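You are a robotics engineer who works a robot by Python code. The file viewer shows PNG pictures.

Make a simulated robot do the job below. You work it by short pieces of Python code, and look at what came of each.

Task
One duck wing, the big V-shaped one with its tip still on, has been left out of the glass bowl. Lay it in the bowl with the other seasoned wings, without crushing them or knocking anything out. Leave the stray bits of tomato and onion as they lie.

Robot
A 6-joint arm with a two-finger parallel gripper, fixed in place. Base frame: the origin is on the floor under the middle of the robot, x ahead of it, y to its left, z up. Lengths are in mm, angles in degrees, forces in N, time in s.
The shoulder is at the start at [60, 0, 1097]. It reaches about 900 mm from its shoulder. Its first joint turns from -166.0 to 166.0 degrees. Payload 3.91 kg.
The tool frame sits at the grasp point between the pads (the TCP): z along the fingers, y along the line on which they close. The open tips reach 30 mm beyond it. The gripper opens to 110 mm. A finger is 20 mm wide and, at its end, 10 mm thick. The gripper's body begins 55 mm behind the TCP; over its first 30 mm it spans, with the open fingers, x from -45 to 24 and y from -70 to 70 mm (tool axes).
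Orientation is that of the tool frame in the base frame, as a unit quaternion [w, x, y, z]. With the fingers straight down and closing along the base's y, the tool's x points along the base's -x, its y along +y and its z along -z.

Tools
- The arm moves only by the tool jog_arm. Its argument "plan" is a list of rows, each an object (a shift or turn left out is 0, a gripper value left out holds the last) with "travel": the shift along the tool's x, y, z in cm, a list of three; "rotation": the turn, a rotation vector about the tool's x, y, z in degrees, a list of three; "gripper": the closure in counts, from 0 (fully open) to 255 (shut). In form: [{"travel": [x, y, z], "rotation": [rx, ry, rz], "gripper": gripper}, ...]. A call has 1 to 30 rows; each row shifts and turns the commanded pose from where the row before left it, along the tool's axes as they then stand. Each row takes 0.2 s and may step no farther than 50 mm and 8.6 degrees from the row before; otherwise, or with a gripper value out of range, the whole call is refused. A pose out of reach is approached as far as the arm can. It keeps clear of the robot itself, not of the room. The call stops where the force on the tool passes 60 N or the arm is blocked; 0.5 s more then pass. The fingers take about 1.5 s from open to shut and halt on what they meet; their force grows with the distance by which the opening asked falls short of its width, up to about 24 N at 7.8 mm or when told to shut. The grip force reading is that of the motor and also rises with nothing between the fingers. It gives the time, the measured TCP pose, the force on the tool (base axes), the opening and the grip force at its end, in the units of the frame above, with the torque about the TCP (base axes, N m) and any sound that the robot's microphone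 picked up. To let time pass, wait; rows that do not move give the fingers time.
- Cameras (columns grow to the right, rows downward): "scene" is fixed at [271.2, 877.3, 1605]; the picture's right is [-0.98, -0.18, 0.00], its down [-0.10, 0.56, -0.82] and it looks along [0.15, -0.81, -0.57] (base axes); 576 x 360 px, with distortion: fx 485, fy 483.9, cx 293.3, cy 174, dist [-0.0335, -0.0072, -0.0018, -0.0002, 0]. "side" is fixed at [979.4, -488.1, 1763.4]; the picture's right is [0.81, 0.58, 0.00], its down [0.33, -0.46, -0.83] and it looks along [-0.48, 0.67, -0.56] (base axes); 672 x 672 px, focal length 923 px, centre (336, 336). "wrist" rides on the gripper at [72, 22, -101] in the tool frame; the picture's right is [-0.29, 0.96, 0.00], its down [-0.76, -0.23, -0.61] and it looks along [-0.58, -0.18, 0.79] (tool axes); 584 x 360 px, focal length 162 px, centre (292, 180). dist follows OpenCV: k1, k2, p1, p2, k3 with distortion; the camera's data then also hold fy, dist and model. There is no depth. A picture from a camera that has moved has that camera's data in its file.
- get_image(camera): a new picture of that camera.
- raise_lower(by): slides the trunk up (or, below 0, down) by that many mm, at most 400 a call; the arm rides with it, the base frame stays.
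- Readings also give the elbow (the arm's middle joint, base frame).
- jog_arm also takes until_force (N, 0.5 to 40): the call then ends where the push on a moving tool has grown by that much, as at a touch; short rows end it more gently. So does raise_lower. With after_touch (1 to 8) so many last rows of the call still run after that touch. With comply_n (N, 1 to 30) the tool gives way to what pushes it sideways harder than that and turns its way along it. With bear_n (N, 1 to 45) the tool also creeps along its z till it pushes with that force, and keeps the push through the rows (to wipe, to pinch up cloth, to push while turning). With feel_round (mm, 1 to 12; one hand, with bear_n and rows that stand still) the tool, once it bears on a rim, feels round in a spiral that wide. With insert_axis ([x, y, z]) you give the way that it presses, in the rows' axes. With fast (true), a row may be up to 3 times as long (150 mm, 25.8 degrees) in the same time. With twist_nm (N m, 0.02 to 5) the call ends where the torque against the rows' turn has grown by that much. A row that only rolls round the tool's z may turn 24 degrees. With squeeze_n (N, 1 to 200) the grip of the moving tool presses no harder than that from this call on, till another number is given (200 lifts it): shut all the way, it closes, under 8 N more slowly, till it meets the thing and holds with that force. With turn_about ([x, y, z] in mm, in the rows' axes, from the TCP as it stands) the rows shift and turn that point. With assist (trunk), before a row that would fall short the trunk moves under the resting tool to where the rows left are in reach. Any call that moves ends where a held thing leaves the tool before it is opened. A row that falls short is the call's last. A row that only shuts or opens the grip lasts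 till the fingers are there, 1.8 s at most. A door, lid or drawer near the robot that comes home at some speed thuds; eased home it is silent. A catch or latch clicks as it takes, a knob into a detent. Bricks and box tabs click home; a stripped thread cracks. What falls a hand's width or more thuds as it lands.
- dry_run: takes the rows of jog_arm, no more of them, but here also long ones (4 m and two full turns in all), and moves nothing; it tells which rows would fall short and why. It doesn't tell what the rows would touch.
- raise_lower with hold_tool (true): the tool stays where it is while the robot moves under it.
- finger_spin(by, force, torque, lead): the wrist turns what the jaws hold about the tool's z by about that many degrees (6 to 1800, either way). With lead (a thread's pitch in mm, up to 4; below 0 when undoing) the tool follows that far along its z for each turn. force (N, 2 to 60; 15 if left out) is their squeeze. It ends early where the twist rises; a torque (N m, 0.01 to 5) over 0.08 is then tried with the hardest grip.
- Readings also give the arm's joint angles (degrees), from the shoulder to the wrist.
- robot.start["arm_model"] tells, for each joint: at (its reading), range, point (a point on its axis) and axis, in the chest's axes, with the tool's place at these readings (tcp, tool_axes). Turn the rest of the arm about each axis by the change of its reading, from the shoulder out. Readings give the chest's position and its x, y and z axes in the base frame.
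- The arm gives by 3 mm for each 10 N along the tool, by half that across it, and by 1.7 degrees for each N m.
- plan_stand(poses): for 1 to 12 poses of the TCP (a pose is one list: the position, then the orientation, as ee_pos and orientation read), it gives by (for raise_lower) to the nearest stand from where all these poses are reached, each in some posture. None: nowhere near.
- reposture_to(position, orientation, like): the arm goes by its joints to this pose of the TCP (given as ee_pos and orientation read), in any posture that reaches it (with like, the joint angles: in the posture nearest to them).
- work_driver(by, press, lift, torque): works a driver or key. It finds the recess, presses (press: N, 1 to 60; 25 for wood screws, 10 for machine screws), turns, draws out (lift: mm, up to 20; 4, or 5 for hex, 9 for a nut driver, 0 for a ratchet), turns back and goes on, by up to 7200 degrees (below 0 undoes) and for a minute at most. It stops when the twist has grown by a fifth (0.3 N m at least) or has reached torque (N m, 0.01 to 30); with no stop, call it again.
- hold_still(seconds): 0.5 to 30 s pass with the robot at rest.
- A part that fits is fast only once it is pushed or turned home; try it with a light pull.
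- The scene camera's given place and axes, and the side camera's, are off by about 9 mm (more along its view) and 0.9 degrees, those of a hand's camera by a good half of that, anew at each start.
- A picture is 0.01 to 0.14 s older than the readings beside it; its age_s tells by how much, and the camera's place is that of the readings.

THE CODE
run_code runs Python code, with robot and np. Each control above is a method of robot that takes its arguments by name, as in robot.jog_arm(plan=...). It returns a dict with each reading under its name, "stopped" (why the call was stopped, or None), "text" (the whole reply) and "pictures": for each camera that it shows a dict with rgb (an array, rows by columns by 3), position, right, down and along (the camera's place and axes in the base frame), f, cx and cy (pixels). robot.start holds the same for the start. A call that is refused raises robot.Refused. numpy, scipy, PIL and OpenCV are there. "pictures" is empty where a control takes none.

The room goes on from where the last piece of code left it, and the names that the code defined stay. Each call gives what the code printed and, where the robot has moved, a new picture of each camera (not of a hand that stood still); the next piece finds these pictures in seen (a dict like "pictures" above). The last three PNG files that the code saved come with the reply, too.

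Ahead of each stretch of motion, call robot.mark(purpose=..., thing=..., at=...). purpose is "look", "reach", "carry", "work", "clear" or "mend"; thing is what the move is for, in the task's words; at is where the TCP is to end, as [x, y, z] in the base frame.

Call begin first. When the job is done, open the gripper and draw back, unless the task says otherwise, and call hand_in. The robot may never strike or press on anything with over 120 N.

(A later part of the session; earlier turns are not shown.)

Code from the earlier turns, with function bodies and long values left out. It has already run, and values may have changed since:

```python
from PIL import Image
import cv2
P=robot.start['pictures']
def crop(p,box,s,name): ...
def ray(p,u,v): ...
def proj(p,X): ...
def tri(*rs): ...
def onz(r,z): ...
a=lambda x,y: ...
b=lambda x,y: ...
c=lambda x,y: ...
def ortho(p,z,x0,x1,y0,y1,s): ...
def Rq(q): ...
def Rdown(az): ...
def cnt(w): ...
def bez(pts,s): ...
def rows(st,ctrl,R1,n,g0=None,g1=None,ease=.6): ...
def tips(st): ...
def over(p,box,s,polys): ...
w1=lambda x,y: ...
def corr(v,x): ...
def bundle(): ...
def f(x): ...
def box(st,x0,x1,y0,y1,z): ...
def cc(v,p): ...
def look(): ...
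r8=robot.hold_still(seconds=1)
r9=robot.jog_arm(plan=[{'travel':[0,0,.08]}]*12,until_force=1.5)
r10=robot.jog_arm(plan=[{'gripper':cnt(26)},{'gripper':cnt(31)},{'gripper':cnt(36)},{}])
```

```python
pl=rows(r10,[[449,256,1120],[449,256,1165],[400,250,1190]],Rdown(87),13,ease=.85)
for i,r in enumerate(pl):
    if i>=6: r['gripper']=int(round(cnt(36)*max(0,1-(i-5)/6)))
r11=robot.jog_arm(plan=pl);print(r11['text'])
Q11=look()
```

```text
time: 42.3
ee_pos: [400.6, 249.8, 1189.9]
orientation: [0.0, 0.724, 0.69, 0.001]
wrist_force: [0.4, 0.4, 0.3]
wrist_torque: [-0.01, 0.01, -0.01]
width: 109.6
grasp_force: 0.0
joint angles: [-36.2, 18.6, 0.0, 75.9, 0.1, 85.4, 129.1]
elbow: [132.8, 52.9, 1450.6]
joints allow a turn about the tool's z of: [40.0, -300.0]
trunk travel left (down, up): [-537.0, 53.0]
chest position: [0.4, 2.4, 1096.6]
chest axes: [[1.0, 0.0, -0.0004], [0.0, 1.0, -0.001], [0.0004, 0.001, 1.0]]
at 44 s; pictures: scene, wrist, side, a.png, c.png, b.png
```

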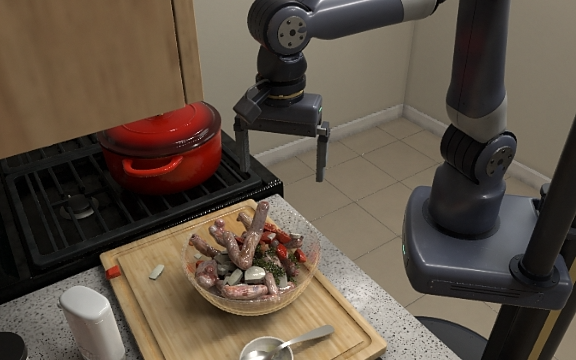

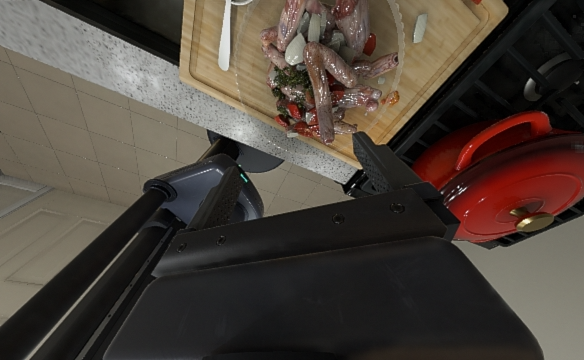

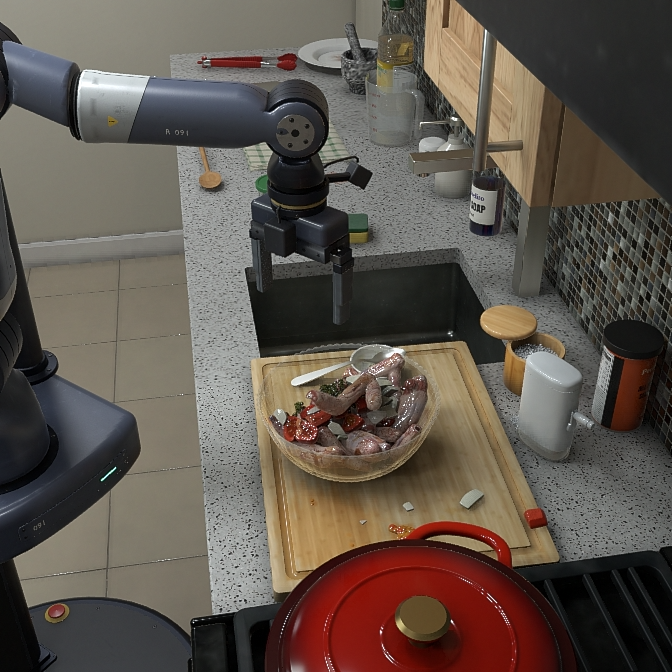

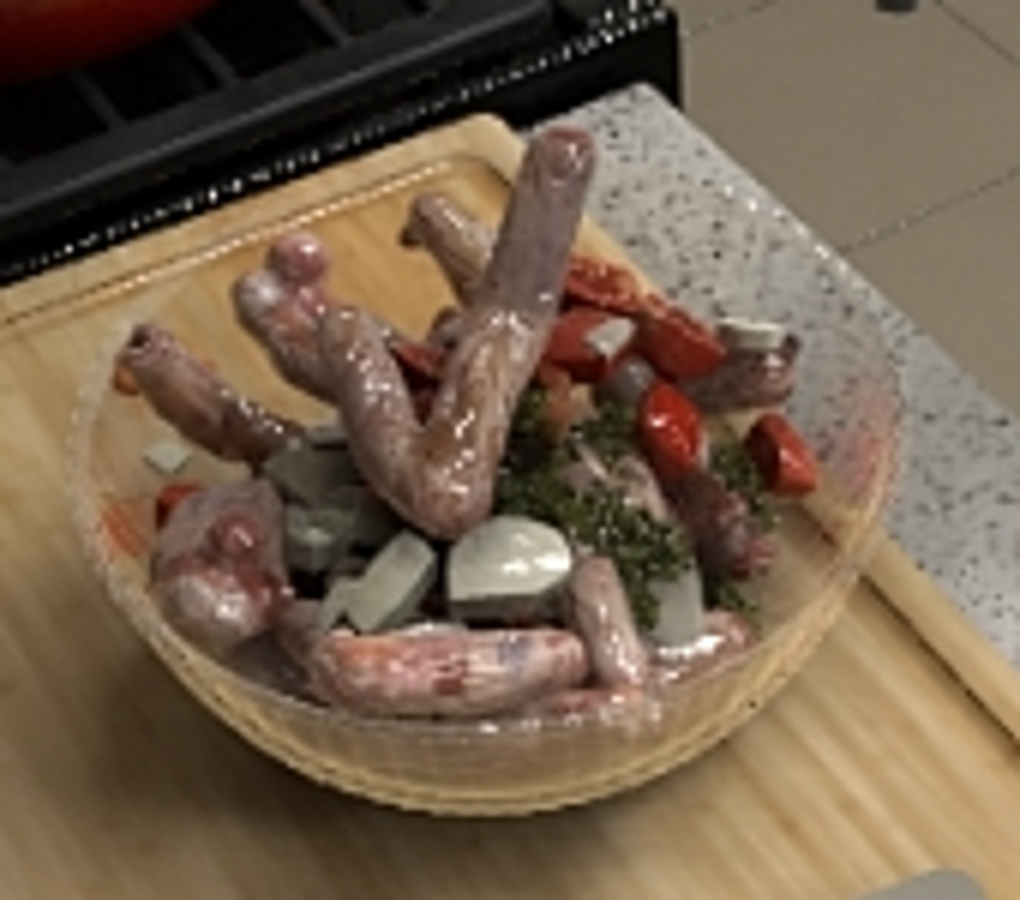

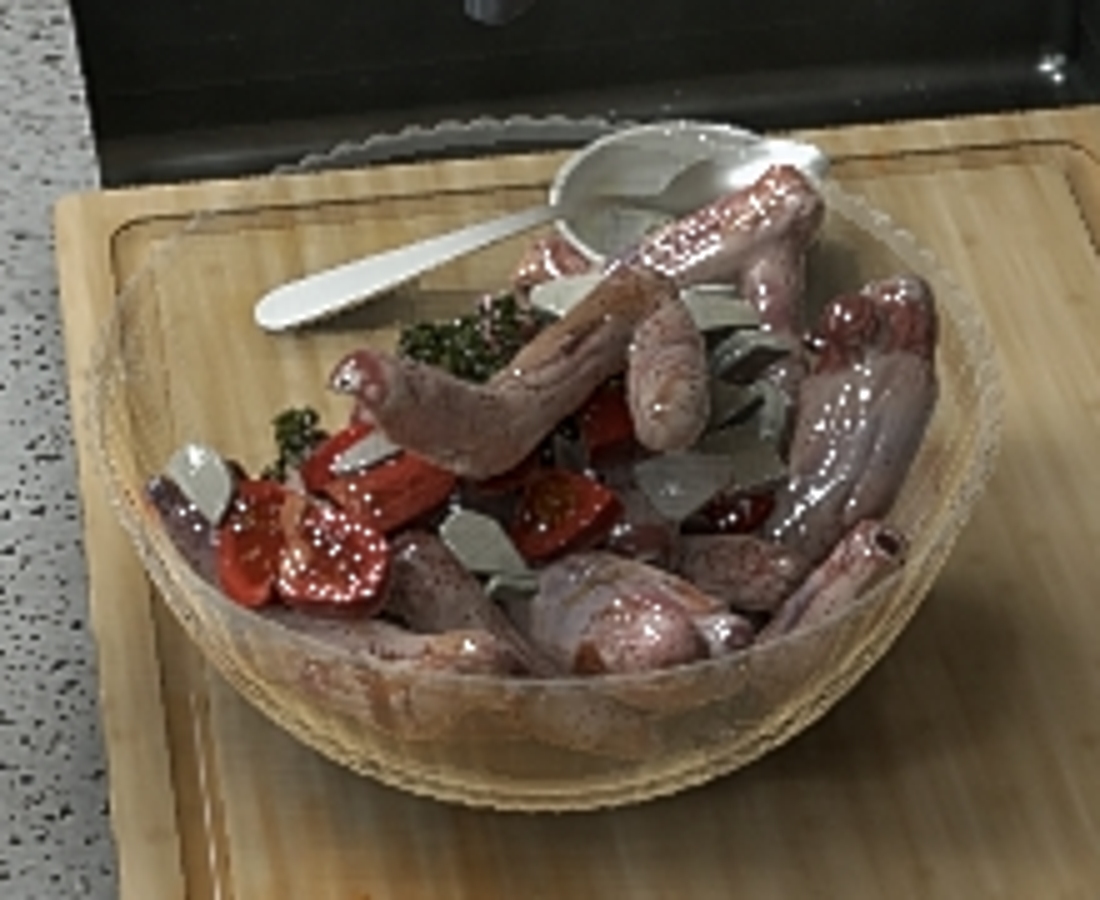

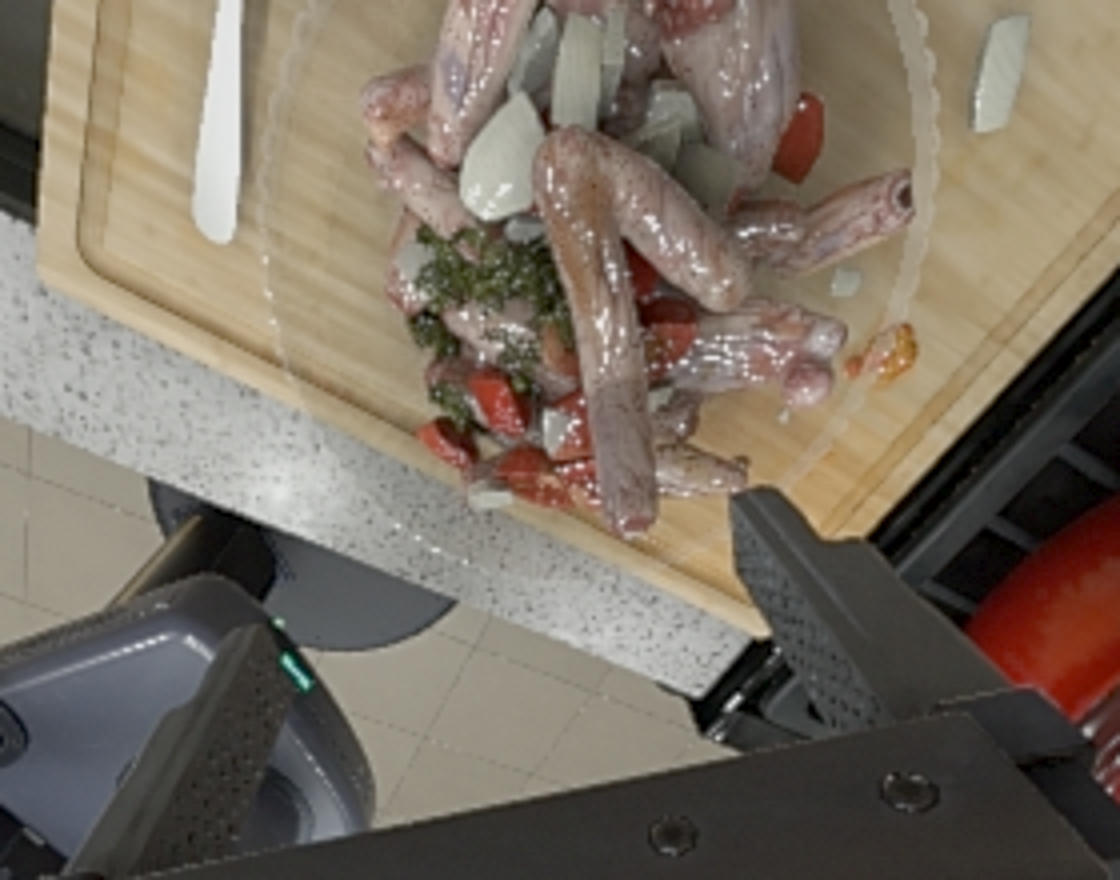

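```python
print(robot.hold_still(seconds=2)['text'])
Q12=look()
for k,n_ in(('side','a.png'),('scene','b.png')):
    A=cv2.GaussianBlur(P[k]['rgb'],(3,3),0).astype(float);B=cv2.GaussianBlur(Q12[k]['rgb'],(3,3),0).astype(float);E=cv2.GaussianBlur(Q11[k]['rgb'],(3,3),0).astype(float)
    Image.fromarray(np.clip(np.hstack([abs(A-B),abs(E-B)])*3,0,255).astype(np.uint8)).save(n_)
```

```text
time: 49.8
ee_pos: [400.8, 249.7, 1189.8]
orientation: [0.0, 0.725, 0.689, 0.001]
wrist_force: [-0.5, 0.9, 0.2]
mean force: [0.05, 0.03, -0.05]
wrist_torque: [0.0, 0.02, 0.02]
width: 109.6
grasp_force: 0.0
joint angles: [-36.2, 18.7, 0.0, 75.9, 0.1, 85.4, 129.0]
elbow: [132.8, 52.9, 1450.6]
trunk travel left (down, up): [-537.0, 53.0]
chest position: [0.4, 2.3, 1096.6]
chest axes: [[1.0, 0.0, -0.0004], [0.0, 1.0, -0.001], [0.0004, 0.001, 1.0]]
at 50 s; pictures: scene, wrist, side, c.png, a.png, b.png
```

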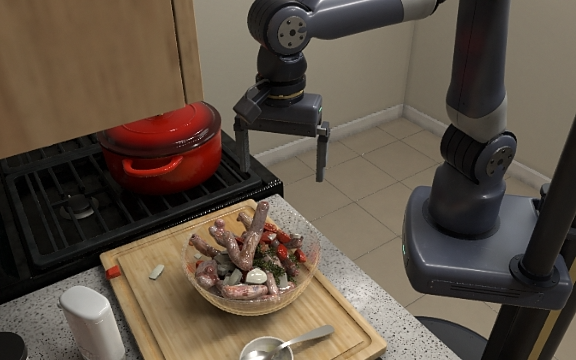

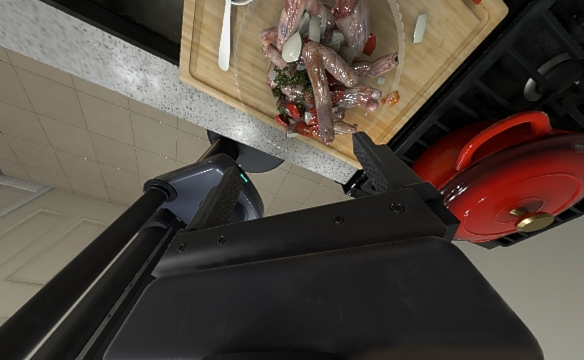

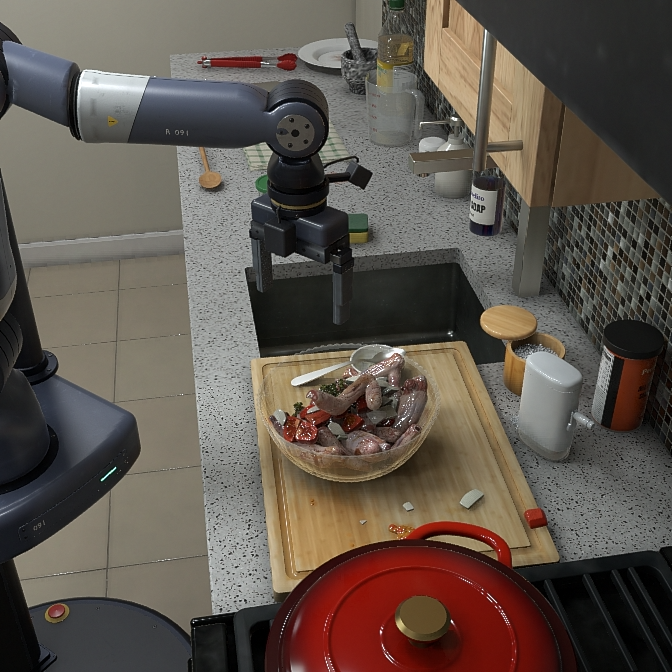

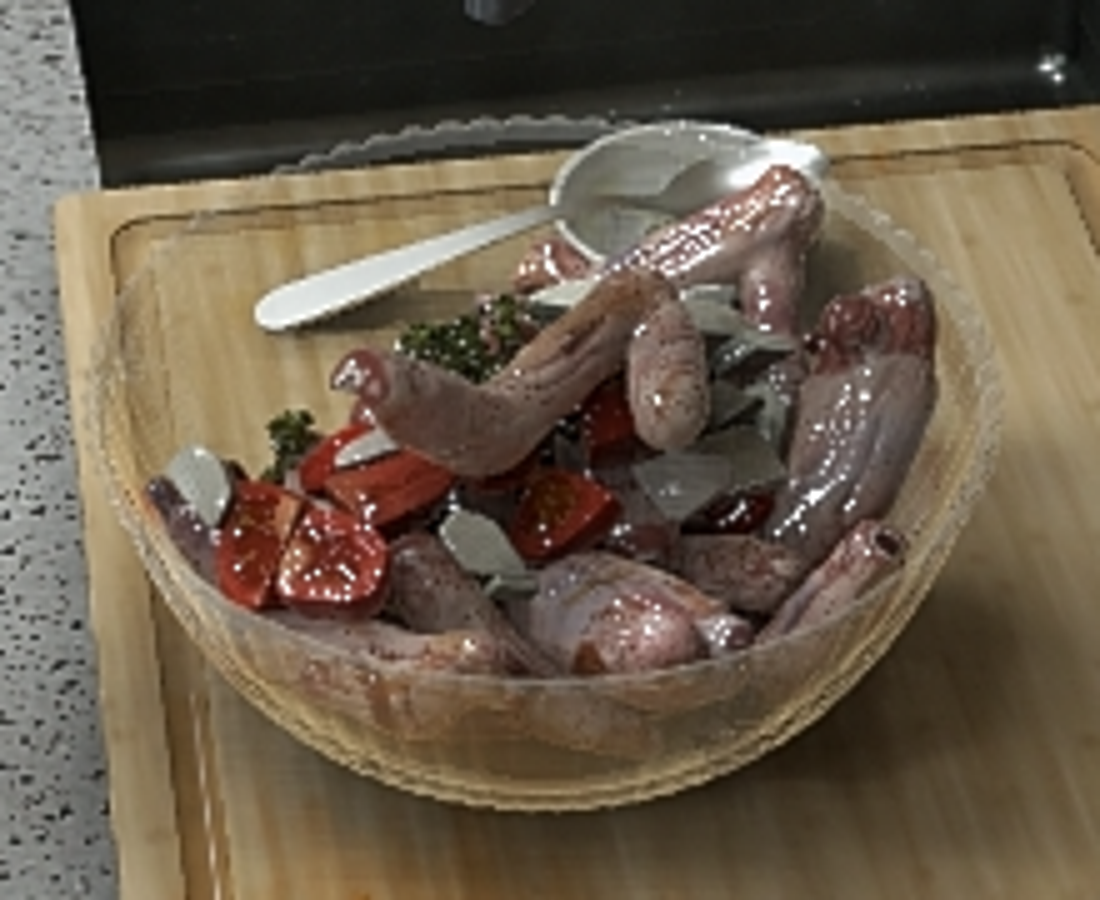

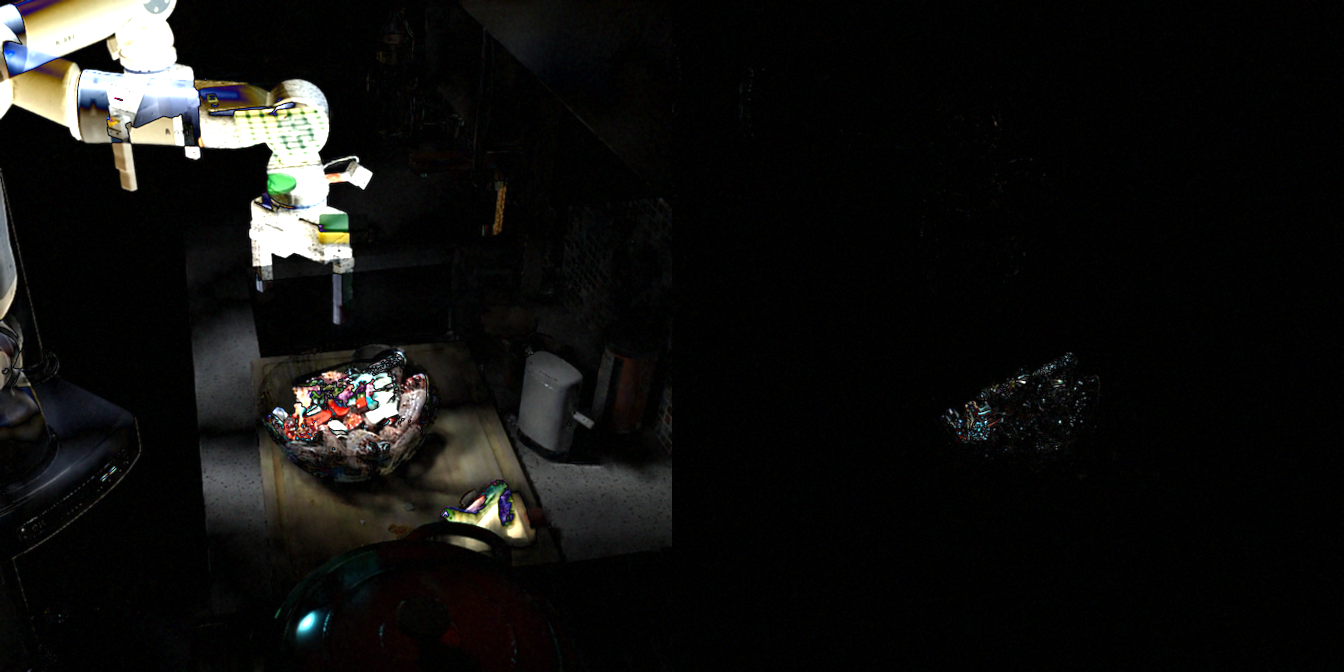

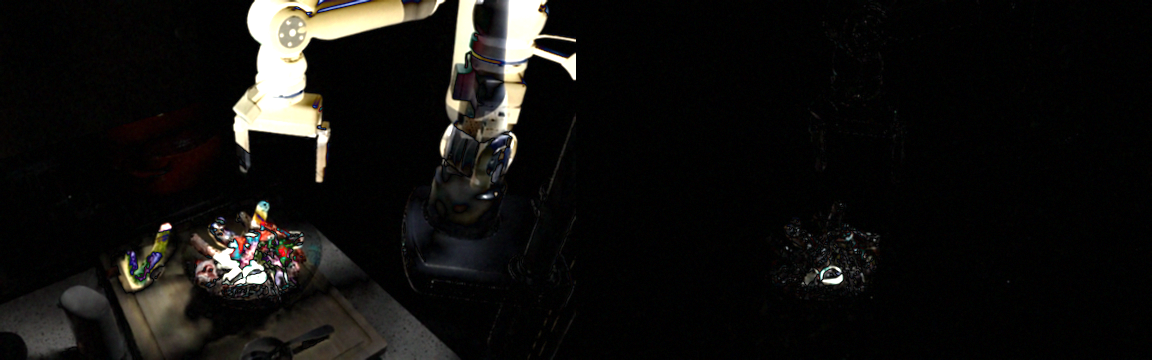

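```python
print(robot.hold_still(seconds=5)['stopped'])
Q13=look()
```

```text
None
at 55 s; pictures: scene, wrist, side, a.png, c.png, b.png
```

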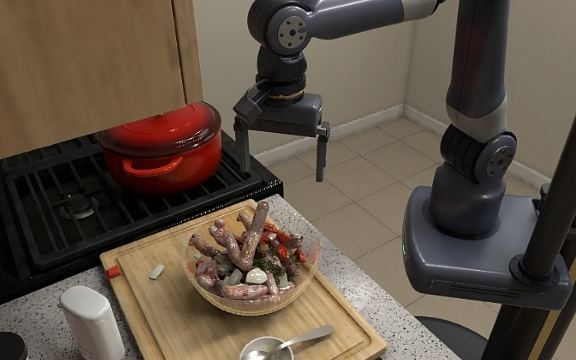

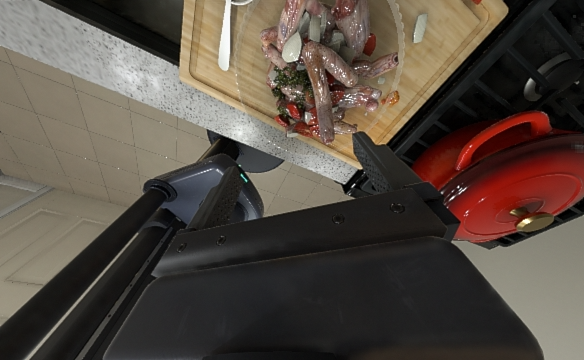

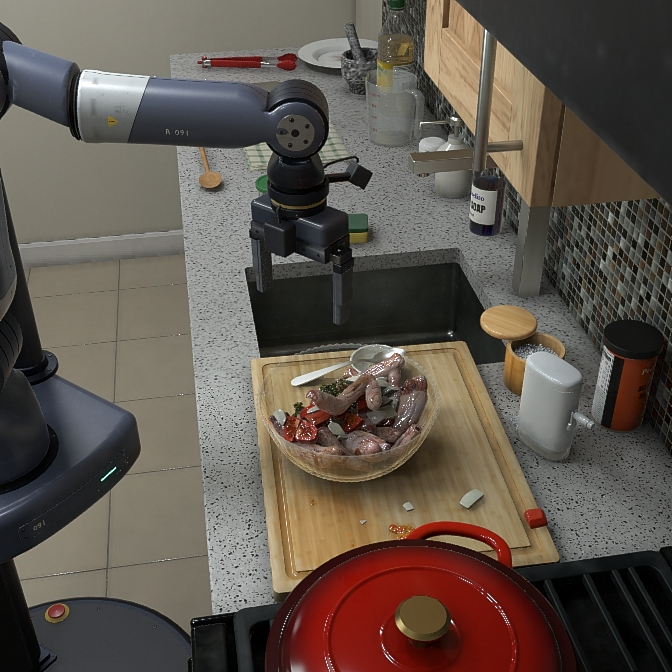

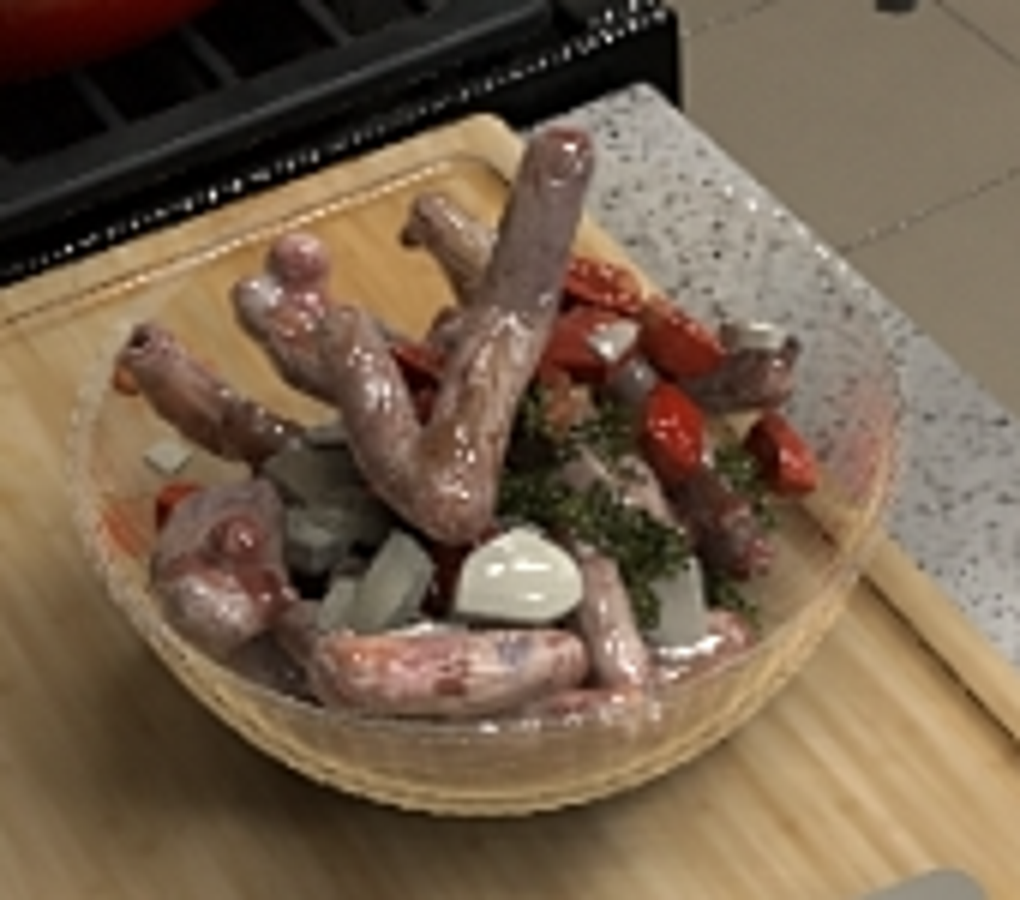

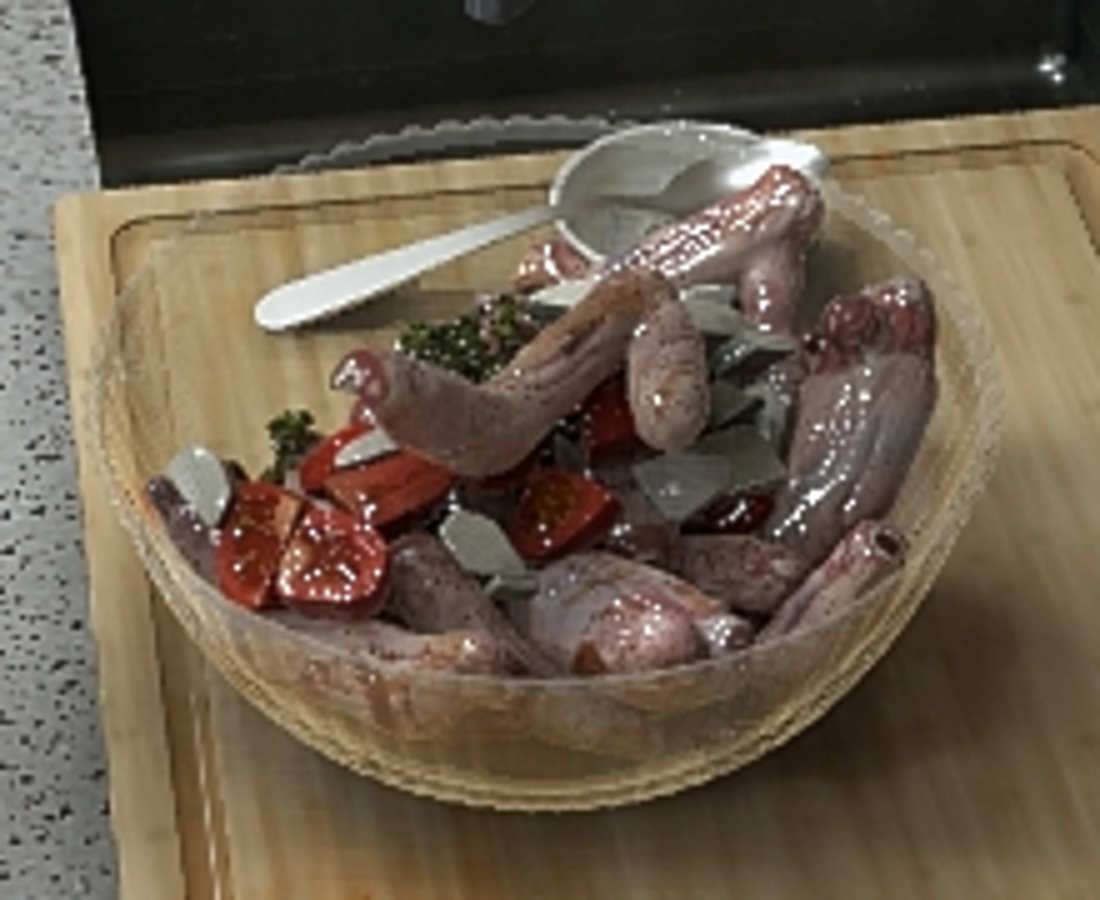

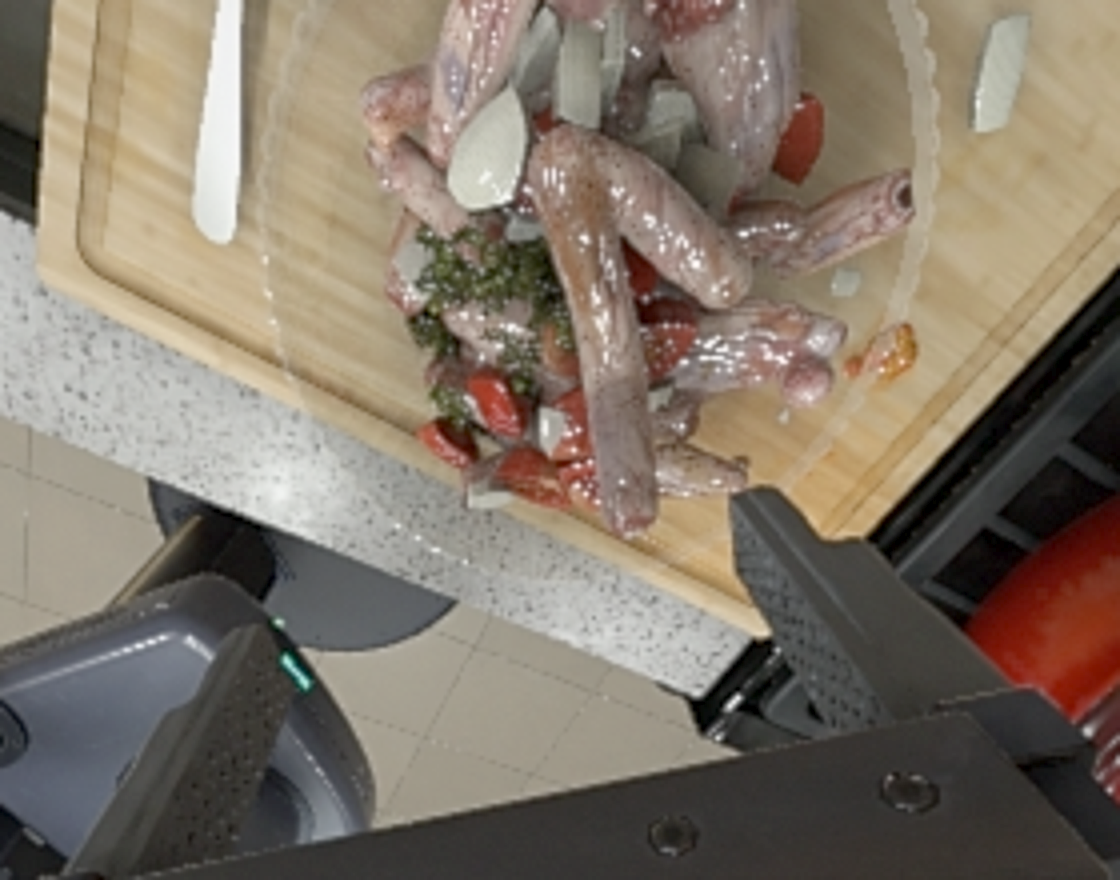

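Request:
hand_in()

```text
Handed in.
```

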